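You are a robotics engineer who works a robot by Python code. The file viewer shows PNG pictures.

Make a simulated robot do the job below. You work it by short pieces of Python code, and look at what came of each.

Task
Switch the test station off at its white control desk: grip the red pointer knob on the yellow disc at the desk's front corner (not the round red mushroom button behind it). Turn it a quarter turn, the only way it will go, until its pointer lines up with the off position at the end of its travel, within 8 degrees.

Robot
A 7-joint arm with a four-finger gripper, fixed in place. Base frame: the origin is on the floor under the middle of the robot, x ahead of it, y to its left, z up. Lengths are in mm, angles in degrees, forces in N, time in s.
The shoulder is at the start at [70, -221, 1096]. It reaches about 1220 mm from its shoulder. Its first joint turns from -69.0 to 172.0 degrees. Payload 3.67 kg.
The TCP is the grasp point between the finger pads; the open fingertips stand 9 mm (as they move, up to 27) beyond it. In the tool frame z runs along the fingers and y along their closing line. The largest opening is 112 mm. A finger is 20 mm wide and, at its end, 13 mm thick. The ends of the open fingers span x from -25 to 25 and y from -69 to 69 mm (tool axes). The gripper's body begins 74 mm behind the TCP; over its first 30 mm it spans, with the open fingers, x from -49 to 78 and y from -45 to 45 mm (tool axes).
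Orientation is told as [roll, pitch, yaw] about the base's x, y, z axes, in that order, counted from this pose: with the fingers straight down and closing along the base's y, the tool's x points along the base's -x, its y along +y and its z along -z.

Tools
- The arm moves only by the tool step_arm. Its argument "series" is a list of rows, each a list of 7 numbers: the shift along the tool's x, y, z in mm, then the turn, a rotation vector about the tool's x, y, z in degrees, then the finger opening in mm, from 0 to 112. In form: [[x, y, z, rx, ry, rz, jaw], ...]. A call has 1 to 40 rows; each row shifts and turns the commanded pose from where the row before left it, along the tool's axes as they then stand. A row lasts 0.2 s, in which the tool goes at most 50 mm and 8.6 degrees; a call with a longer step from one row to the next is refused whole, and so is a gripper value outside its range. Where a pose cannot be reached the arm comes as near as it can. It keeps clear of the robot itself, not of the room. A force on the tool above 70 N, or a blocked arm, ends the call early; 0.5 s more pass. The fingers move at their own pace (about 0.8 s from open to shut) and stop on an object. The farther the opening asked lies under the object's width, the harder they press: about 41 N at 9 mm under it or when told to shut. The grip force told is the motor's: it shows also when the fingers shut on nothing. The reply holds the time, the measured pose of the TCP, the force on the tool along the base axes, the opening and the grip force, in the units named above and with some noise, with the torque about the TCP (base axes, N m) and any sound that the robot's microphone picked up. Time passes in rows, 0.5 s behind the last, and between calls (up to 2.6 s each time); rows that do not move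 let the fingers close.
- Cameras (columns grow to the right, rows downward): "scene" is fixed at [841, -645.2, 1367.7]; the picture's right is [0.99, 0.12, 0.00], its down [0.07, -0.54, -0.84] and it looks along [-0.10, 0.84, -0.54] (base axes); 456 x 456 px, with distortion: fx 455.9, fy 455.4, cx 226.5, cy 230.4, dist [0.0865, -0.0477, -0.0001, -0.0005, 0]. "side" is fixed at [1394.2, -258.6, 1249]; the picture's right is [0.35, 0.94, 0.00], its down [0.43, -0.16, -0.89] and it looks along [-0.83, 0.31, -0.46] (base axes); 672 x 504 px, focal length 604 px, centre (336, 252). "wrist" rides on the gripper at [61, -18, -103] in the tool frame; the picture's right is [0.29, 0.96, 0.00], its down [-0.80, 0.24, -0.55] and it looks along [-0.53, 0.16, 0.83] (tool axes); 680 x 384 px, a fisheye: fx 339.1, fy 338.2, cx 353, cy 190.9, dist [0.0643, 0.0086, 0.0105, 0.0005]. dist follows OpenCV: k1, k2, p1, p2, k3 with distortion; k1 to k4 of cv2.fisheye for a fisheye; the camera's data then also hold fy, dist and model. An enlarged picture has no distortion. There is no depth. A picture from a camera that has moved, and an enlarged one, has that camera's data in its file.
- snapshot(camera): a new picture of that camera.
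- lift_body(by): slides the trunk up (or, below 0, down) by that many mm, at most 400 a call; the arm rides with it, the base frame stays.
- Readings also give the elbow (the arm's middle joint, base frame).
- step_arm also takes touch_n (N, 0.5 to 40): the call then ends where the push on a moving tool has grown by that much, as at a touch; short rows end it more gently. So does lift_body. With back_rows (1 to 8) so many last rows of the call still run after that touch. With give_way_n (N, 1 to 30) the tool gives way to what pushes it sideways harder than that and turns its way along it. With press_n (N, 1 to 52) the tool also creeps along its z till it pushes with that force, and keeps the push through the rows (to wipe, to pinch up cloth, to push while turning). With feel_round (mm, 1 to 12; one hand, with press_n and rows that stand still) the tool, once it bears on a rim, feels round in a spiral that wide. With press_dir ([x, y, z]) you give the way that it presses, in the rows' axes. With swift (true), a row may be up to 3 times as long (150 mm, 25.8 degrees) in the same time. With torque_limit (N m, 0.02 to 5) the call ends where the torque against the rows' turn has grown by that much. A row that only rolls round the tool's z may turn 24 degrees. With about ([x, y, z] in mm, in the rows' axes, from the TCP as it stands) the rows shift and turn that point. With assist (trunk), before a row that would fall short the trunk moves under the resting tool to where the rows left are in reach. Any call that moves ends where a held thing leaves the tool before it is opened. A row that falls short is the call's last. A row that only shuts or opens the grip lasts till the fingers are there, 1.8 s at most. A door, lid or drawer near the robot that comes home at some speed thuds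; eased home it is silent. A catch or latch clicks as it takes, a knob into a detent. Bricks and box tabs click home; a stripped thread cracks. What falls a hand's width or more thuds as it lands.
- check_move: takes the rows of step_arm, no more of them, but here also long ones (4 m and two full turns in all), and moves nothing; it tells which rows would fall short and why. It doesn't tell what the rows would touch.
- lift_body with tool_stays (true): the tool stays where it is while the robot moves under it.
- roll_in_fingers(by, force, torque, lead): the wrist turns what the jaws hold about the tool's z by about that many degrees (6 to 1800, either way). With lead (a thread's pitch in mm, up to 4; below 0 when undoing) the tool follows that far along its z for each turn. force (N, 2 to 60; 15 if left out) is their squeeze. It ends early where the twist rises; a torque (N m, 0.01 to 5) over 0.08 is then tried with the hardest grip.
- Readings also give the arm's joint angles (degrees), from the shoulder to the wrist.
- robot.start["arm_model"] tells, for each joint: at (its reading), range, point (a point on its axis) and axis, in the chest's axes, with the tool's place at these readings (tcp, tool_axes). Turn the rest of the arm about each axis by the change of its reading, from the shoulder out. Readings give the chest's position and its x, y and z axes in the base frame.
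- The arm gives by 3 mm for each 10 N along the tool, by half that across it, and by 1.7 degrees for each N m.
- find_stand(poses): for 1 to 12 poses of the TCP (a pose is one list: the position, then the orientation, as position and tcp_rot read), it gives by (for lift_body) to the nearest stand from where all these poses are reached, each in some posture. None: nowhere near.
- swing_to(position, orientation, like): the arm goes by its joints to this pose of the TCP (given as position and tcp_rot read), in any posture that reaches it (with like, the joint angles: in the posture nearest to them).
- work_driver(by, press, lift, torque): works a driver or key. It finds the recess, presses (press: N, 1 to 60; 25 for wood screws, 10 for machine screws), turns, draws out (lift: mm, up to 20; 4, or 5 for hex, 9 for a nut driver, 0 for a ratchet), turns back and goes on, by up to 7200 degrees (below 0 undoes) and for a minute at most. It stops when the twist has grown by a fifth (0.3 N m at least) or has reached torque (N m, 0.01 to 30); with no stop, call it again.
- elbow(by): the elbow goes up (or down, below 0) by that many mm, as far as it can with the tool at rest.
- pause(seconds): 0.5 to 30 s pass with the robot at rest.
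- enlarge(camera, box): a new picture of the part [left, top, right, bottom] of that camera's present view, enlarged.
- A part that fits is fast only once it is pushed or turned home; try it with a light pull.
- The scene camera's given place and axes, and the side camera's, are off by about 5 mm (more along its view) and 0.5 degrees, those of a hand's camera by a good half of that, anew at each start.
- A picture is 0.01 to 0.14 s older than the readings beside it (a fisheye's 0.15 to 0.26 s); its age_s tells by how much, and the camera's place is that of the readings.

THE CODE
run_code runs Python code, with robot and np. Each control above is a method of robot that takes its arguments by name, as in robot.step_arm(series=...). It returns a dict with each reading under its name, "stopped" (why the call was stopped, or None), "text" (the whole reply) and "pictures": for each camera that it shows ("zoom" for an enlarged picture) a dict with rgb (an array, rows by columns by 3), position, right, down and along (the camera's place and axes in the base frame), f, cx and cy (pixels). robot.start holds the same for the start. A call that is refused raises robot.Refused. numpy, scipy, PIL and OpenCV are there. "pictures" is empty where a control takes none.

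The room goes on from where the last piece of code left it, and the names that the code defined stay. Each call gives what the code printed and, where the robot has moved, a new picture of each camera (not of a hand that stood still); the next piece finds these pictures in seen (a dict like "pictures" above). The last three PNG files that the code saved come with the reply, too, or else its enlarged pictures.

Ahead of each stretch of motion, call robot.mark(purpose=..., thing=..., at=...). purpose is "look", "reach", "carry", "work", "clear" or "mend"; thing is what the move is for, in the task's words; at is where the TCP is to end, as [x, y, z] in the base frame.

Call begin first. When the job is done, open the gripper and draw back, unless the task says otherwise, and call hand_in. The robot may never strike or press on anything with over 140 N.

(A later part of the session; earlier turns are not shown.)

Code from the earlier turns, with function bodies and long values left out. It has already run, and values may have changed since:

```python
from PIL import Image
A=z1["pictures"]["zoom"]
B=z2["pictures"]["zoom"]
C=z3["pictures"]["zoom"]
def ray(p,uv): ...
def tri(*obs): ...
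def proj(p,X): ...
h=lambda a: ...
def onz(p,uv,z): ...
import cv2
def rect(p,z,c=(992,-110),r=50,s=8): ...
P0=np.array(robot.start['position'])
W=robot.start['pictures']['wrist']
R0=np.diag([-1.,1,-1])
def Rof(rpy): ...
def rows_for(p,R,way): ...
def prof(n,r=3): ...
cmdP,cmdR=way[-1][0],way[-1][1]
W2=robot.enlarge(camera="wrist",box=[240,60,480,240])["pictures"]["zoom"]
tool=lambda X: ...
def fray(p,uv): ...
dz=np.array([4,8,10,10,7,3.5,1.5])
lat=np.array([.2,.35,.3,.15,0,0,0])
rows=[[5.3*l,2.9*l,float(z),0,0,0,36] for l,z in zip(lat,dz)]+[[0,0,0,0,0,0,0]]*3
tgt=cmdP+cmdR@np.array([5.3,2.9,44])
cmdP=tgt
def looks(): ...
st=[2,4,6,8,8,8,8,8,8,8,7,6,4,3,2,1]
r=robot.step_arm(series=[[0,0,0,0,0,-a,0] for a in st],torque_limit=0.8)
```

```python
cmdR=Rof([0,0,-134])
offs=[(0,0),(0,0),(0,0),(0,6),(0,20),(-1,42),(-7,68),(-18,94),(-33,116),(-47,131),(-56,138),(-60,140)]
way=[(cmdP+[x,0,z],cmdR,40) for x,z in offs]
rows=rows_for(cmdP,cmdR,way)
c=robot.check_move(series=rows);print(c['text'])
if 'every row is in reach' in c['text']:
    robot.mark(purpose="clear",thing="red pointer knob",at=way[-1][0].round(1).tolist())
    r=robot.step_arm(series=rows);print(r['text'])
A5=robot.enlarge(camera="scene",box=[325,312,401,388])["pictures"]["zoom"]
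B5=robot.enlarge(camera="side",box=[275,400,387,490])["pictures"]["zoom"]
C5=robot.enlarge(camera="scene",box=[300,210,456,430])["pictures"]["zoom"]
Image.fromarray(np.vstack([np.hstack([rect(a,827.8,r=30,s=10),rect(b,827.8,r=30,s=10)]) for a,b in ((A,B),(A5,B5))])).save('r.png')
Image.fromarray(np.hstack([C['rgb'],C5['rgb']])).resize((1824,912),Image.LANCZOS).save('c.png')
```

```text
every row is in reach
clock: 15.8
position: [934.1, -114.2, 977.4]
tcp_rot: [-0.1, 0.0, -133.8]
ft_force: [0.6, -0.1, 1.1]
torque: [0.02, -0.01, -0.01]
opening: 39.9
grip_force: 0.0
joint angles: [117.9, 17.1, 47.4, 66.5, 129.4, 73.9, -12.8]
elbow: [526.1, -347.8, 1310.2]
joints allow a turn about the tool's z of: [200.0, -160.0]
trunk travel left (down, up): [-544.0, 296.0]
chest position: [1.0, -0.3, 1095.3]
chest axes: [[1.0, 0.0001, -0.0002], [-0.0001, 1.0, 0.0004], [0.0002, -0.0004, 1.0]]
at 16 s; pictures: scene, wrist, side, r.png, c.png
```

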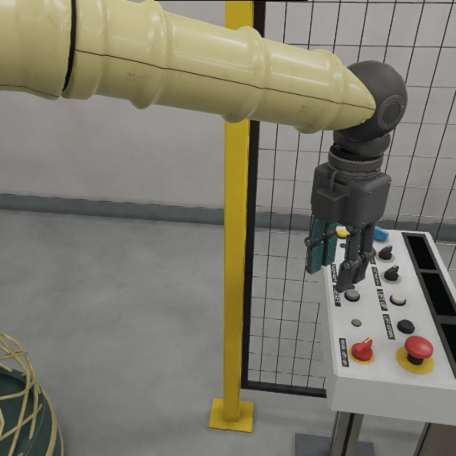

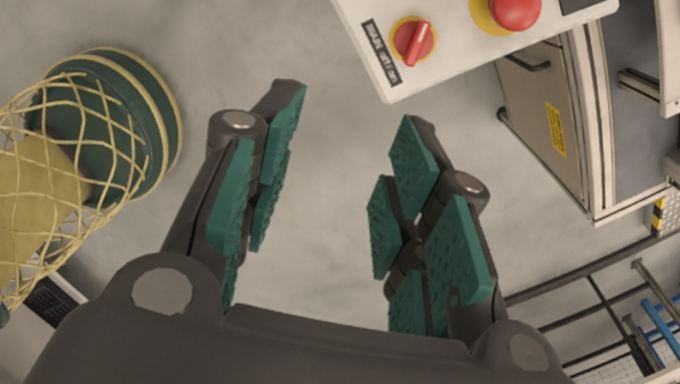

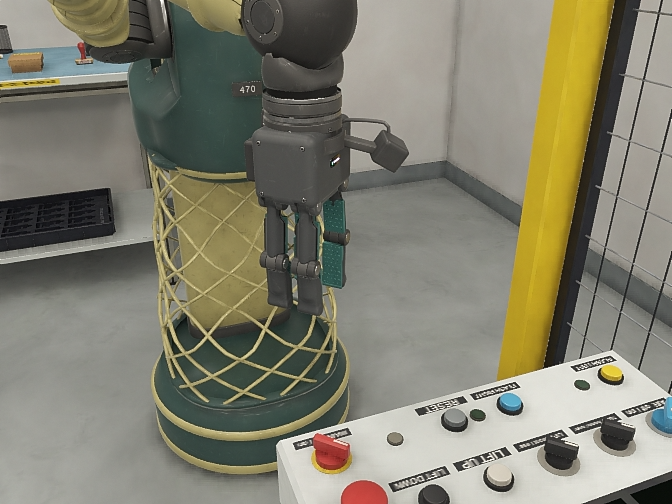

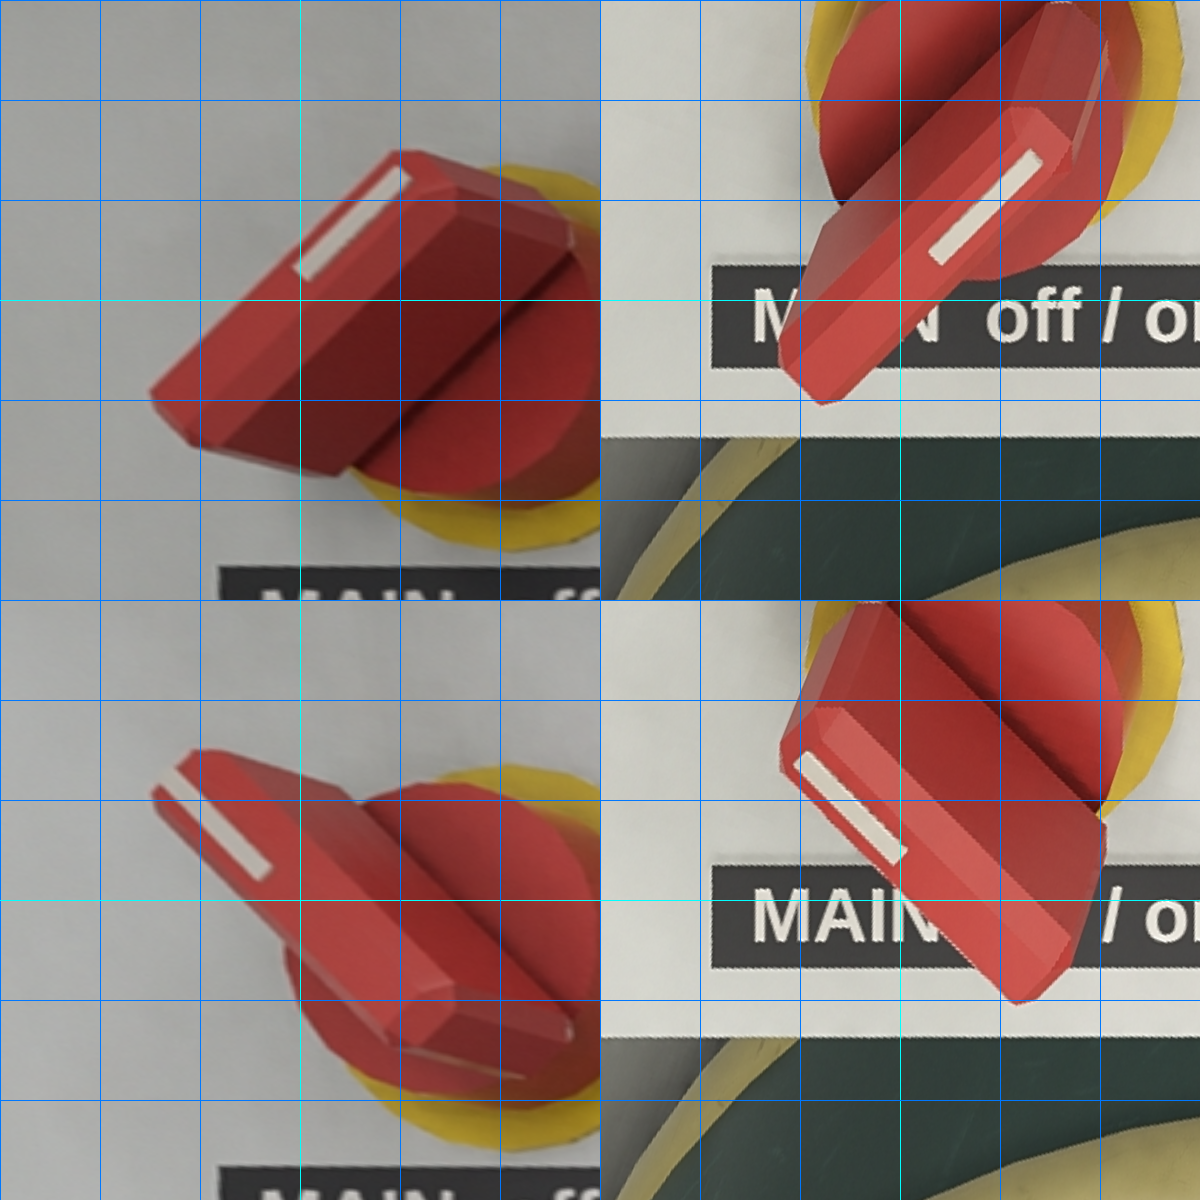

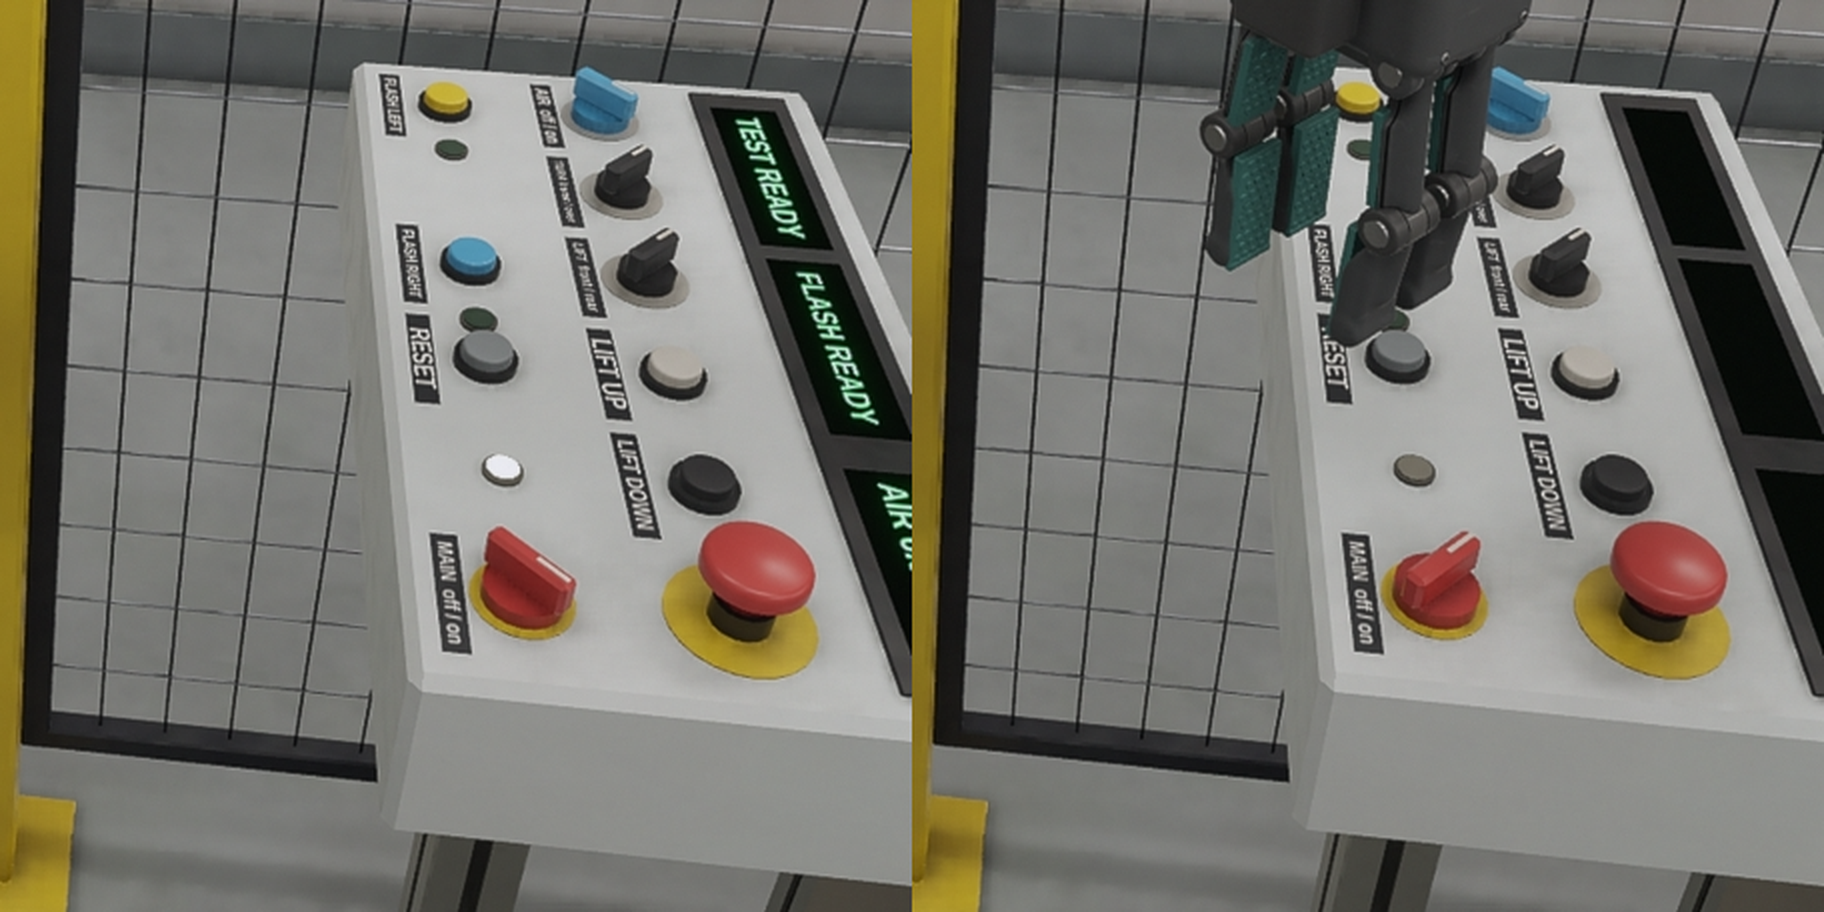

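Request:
hand_in()

```text
Handed in.
```

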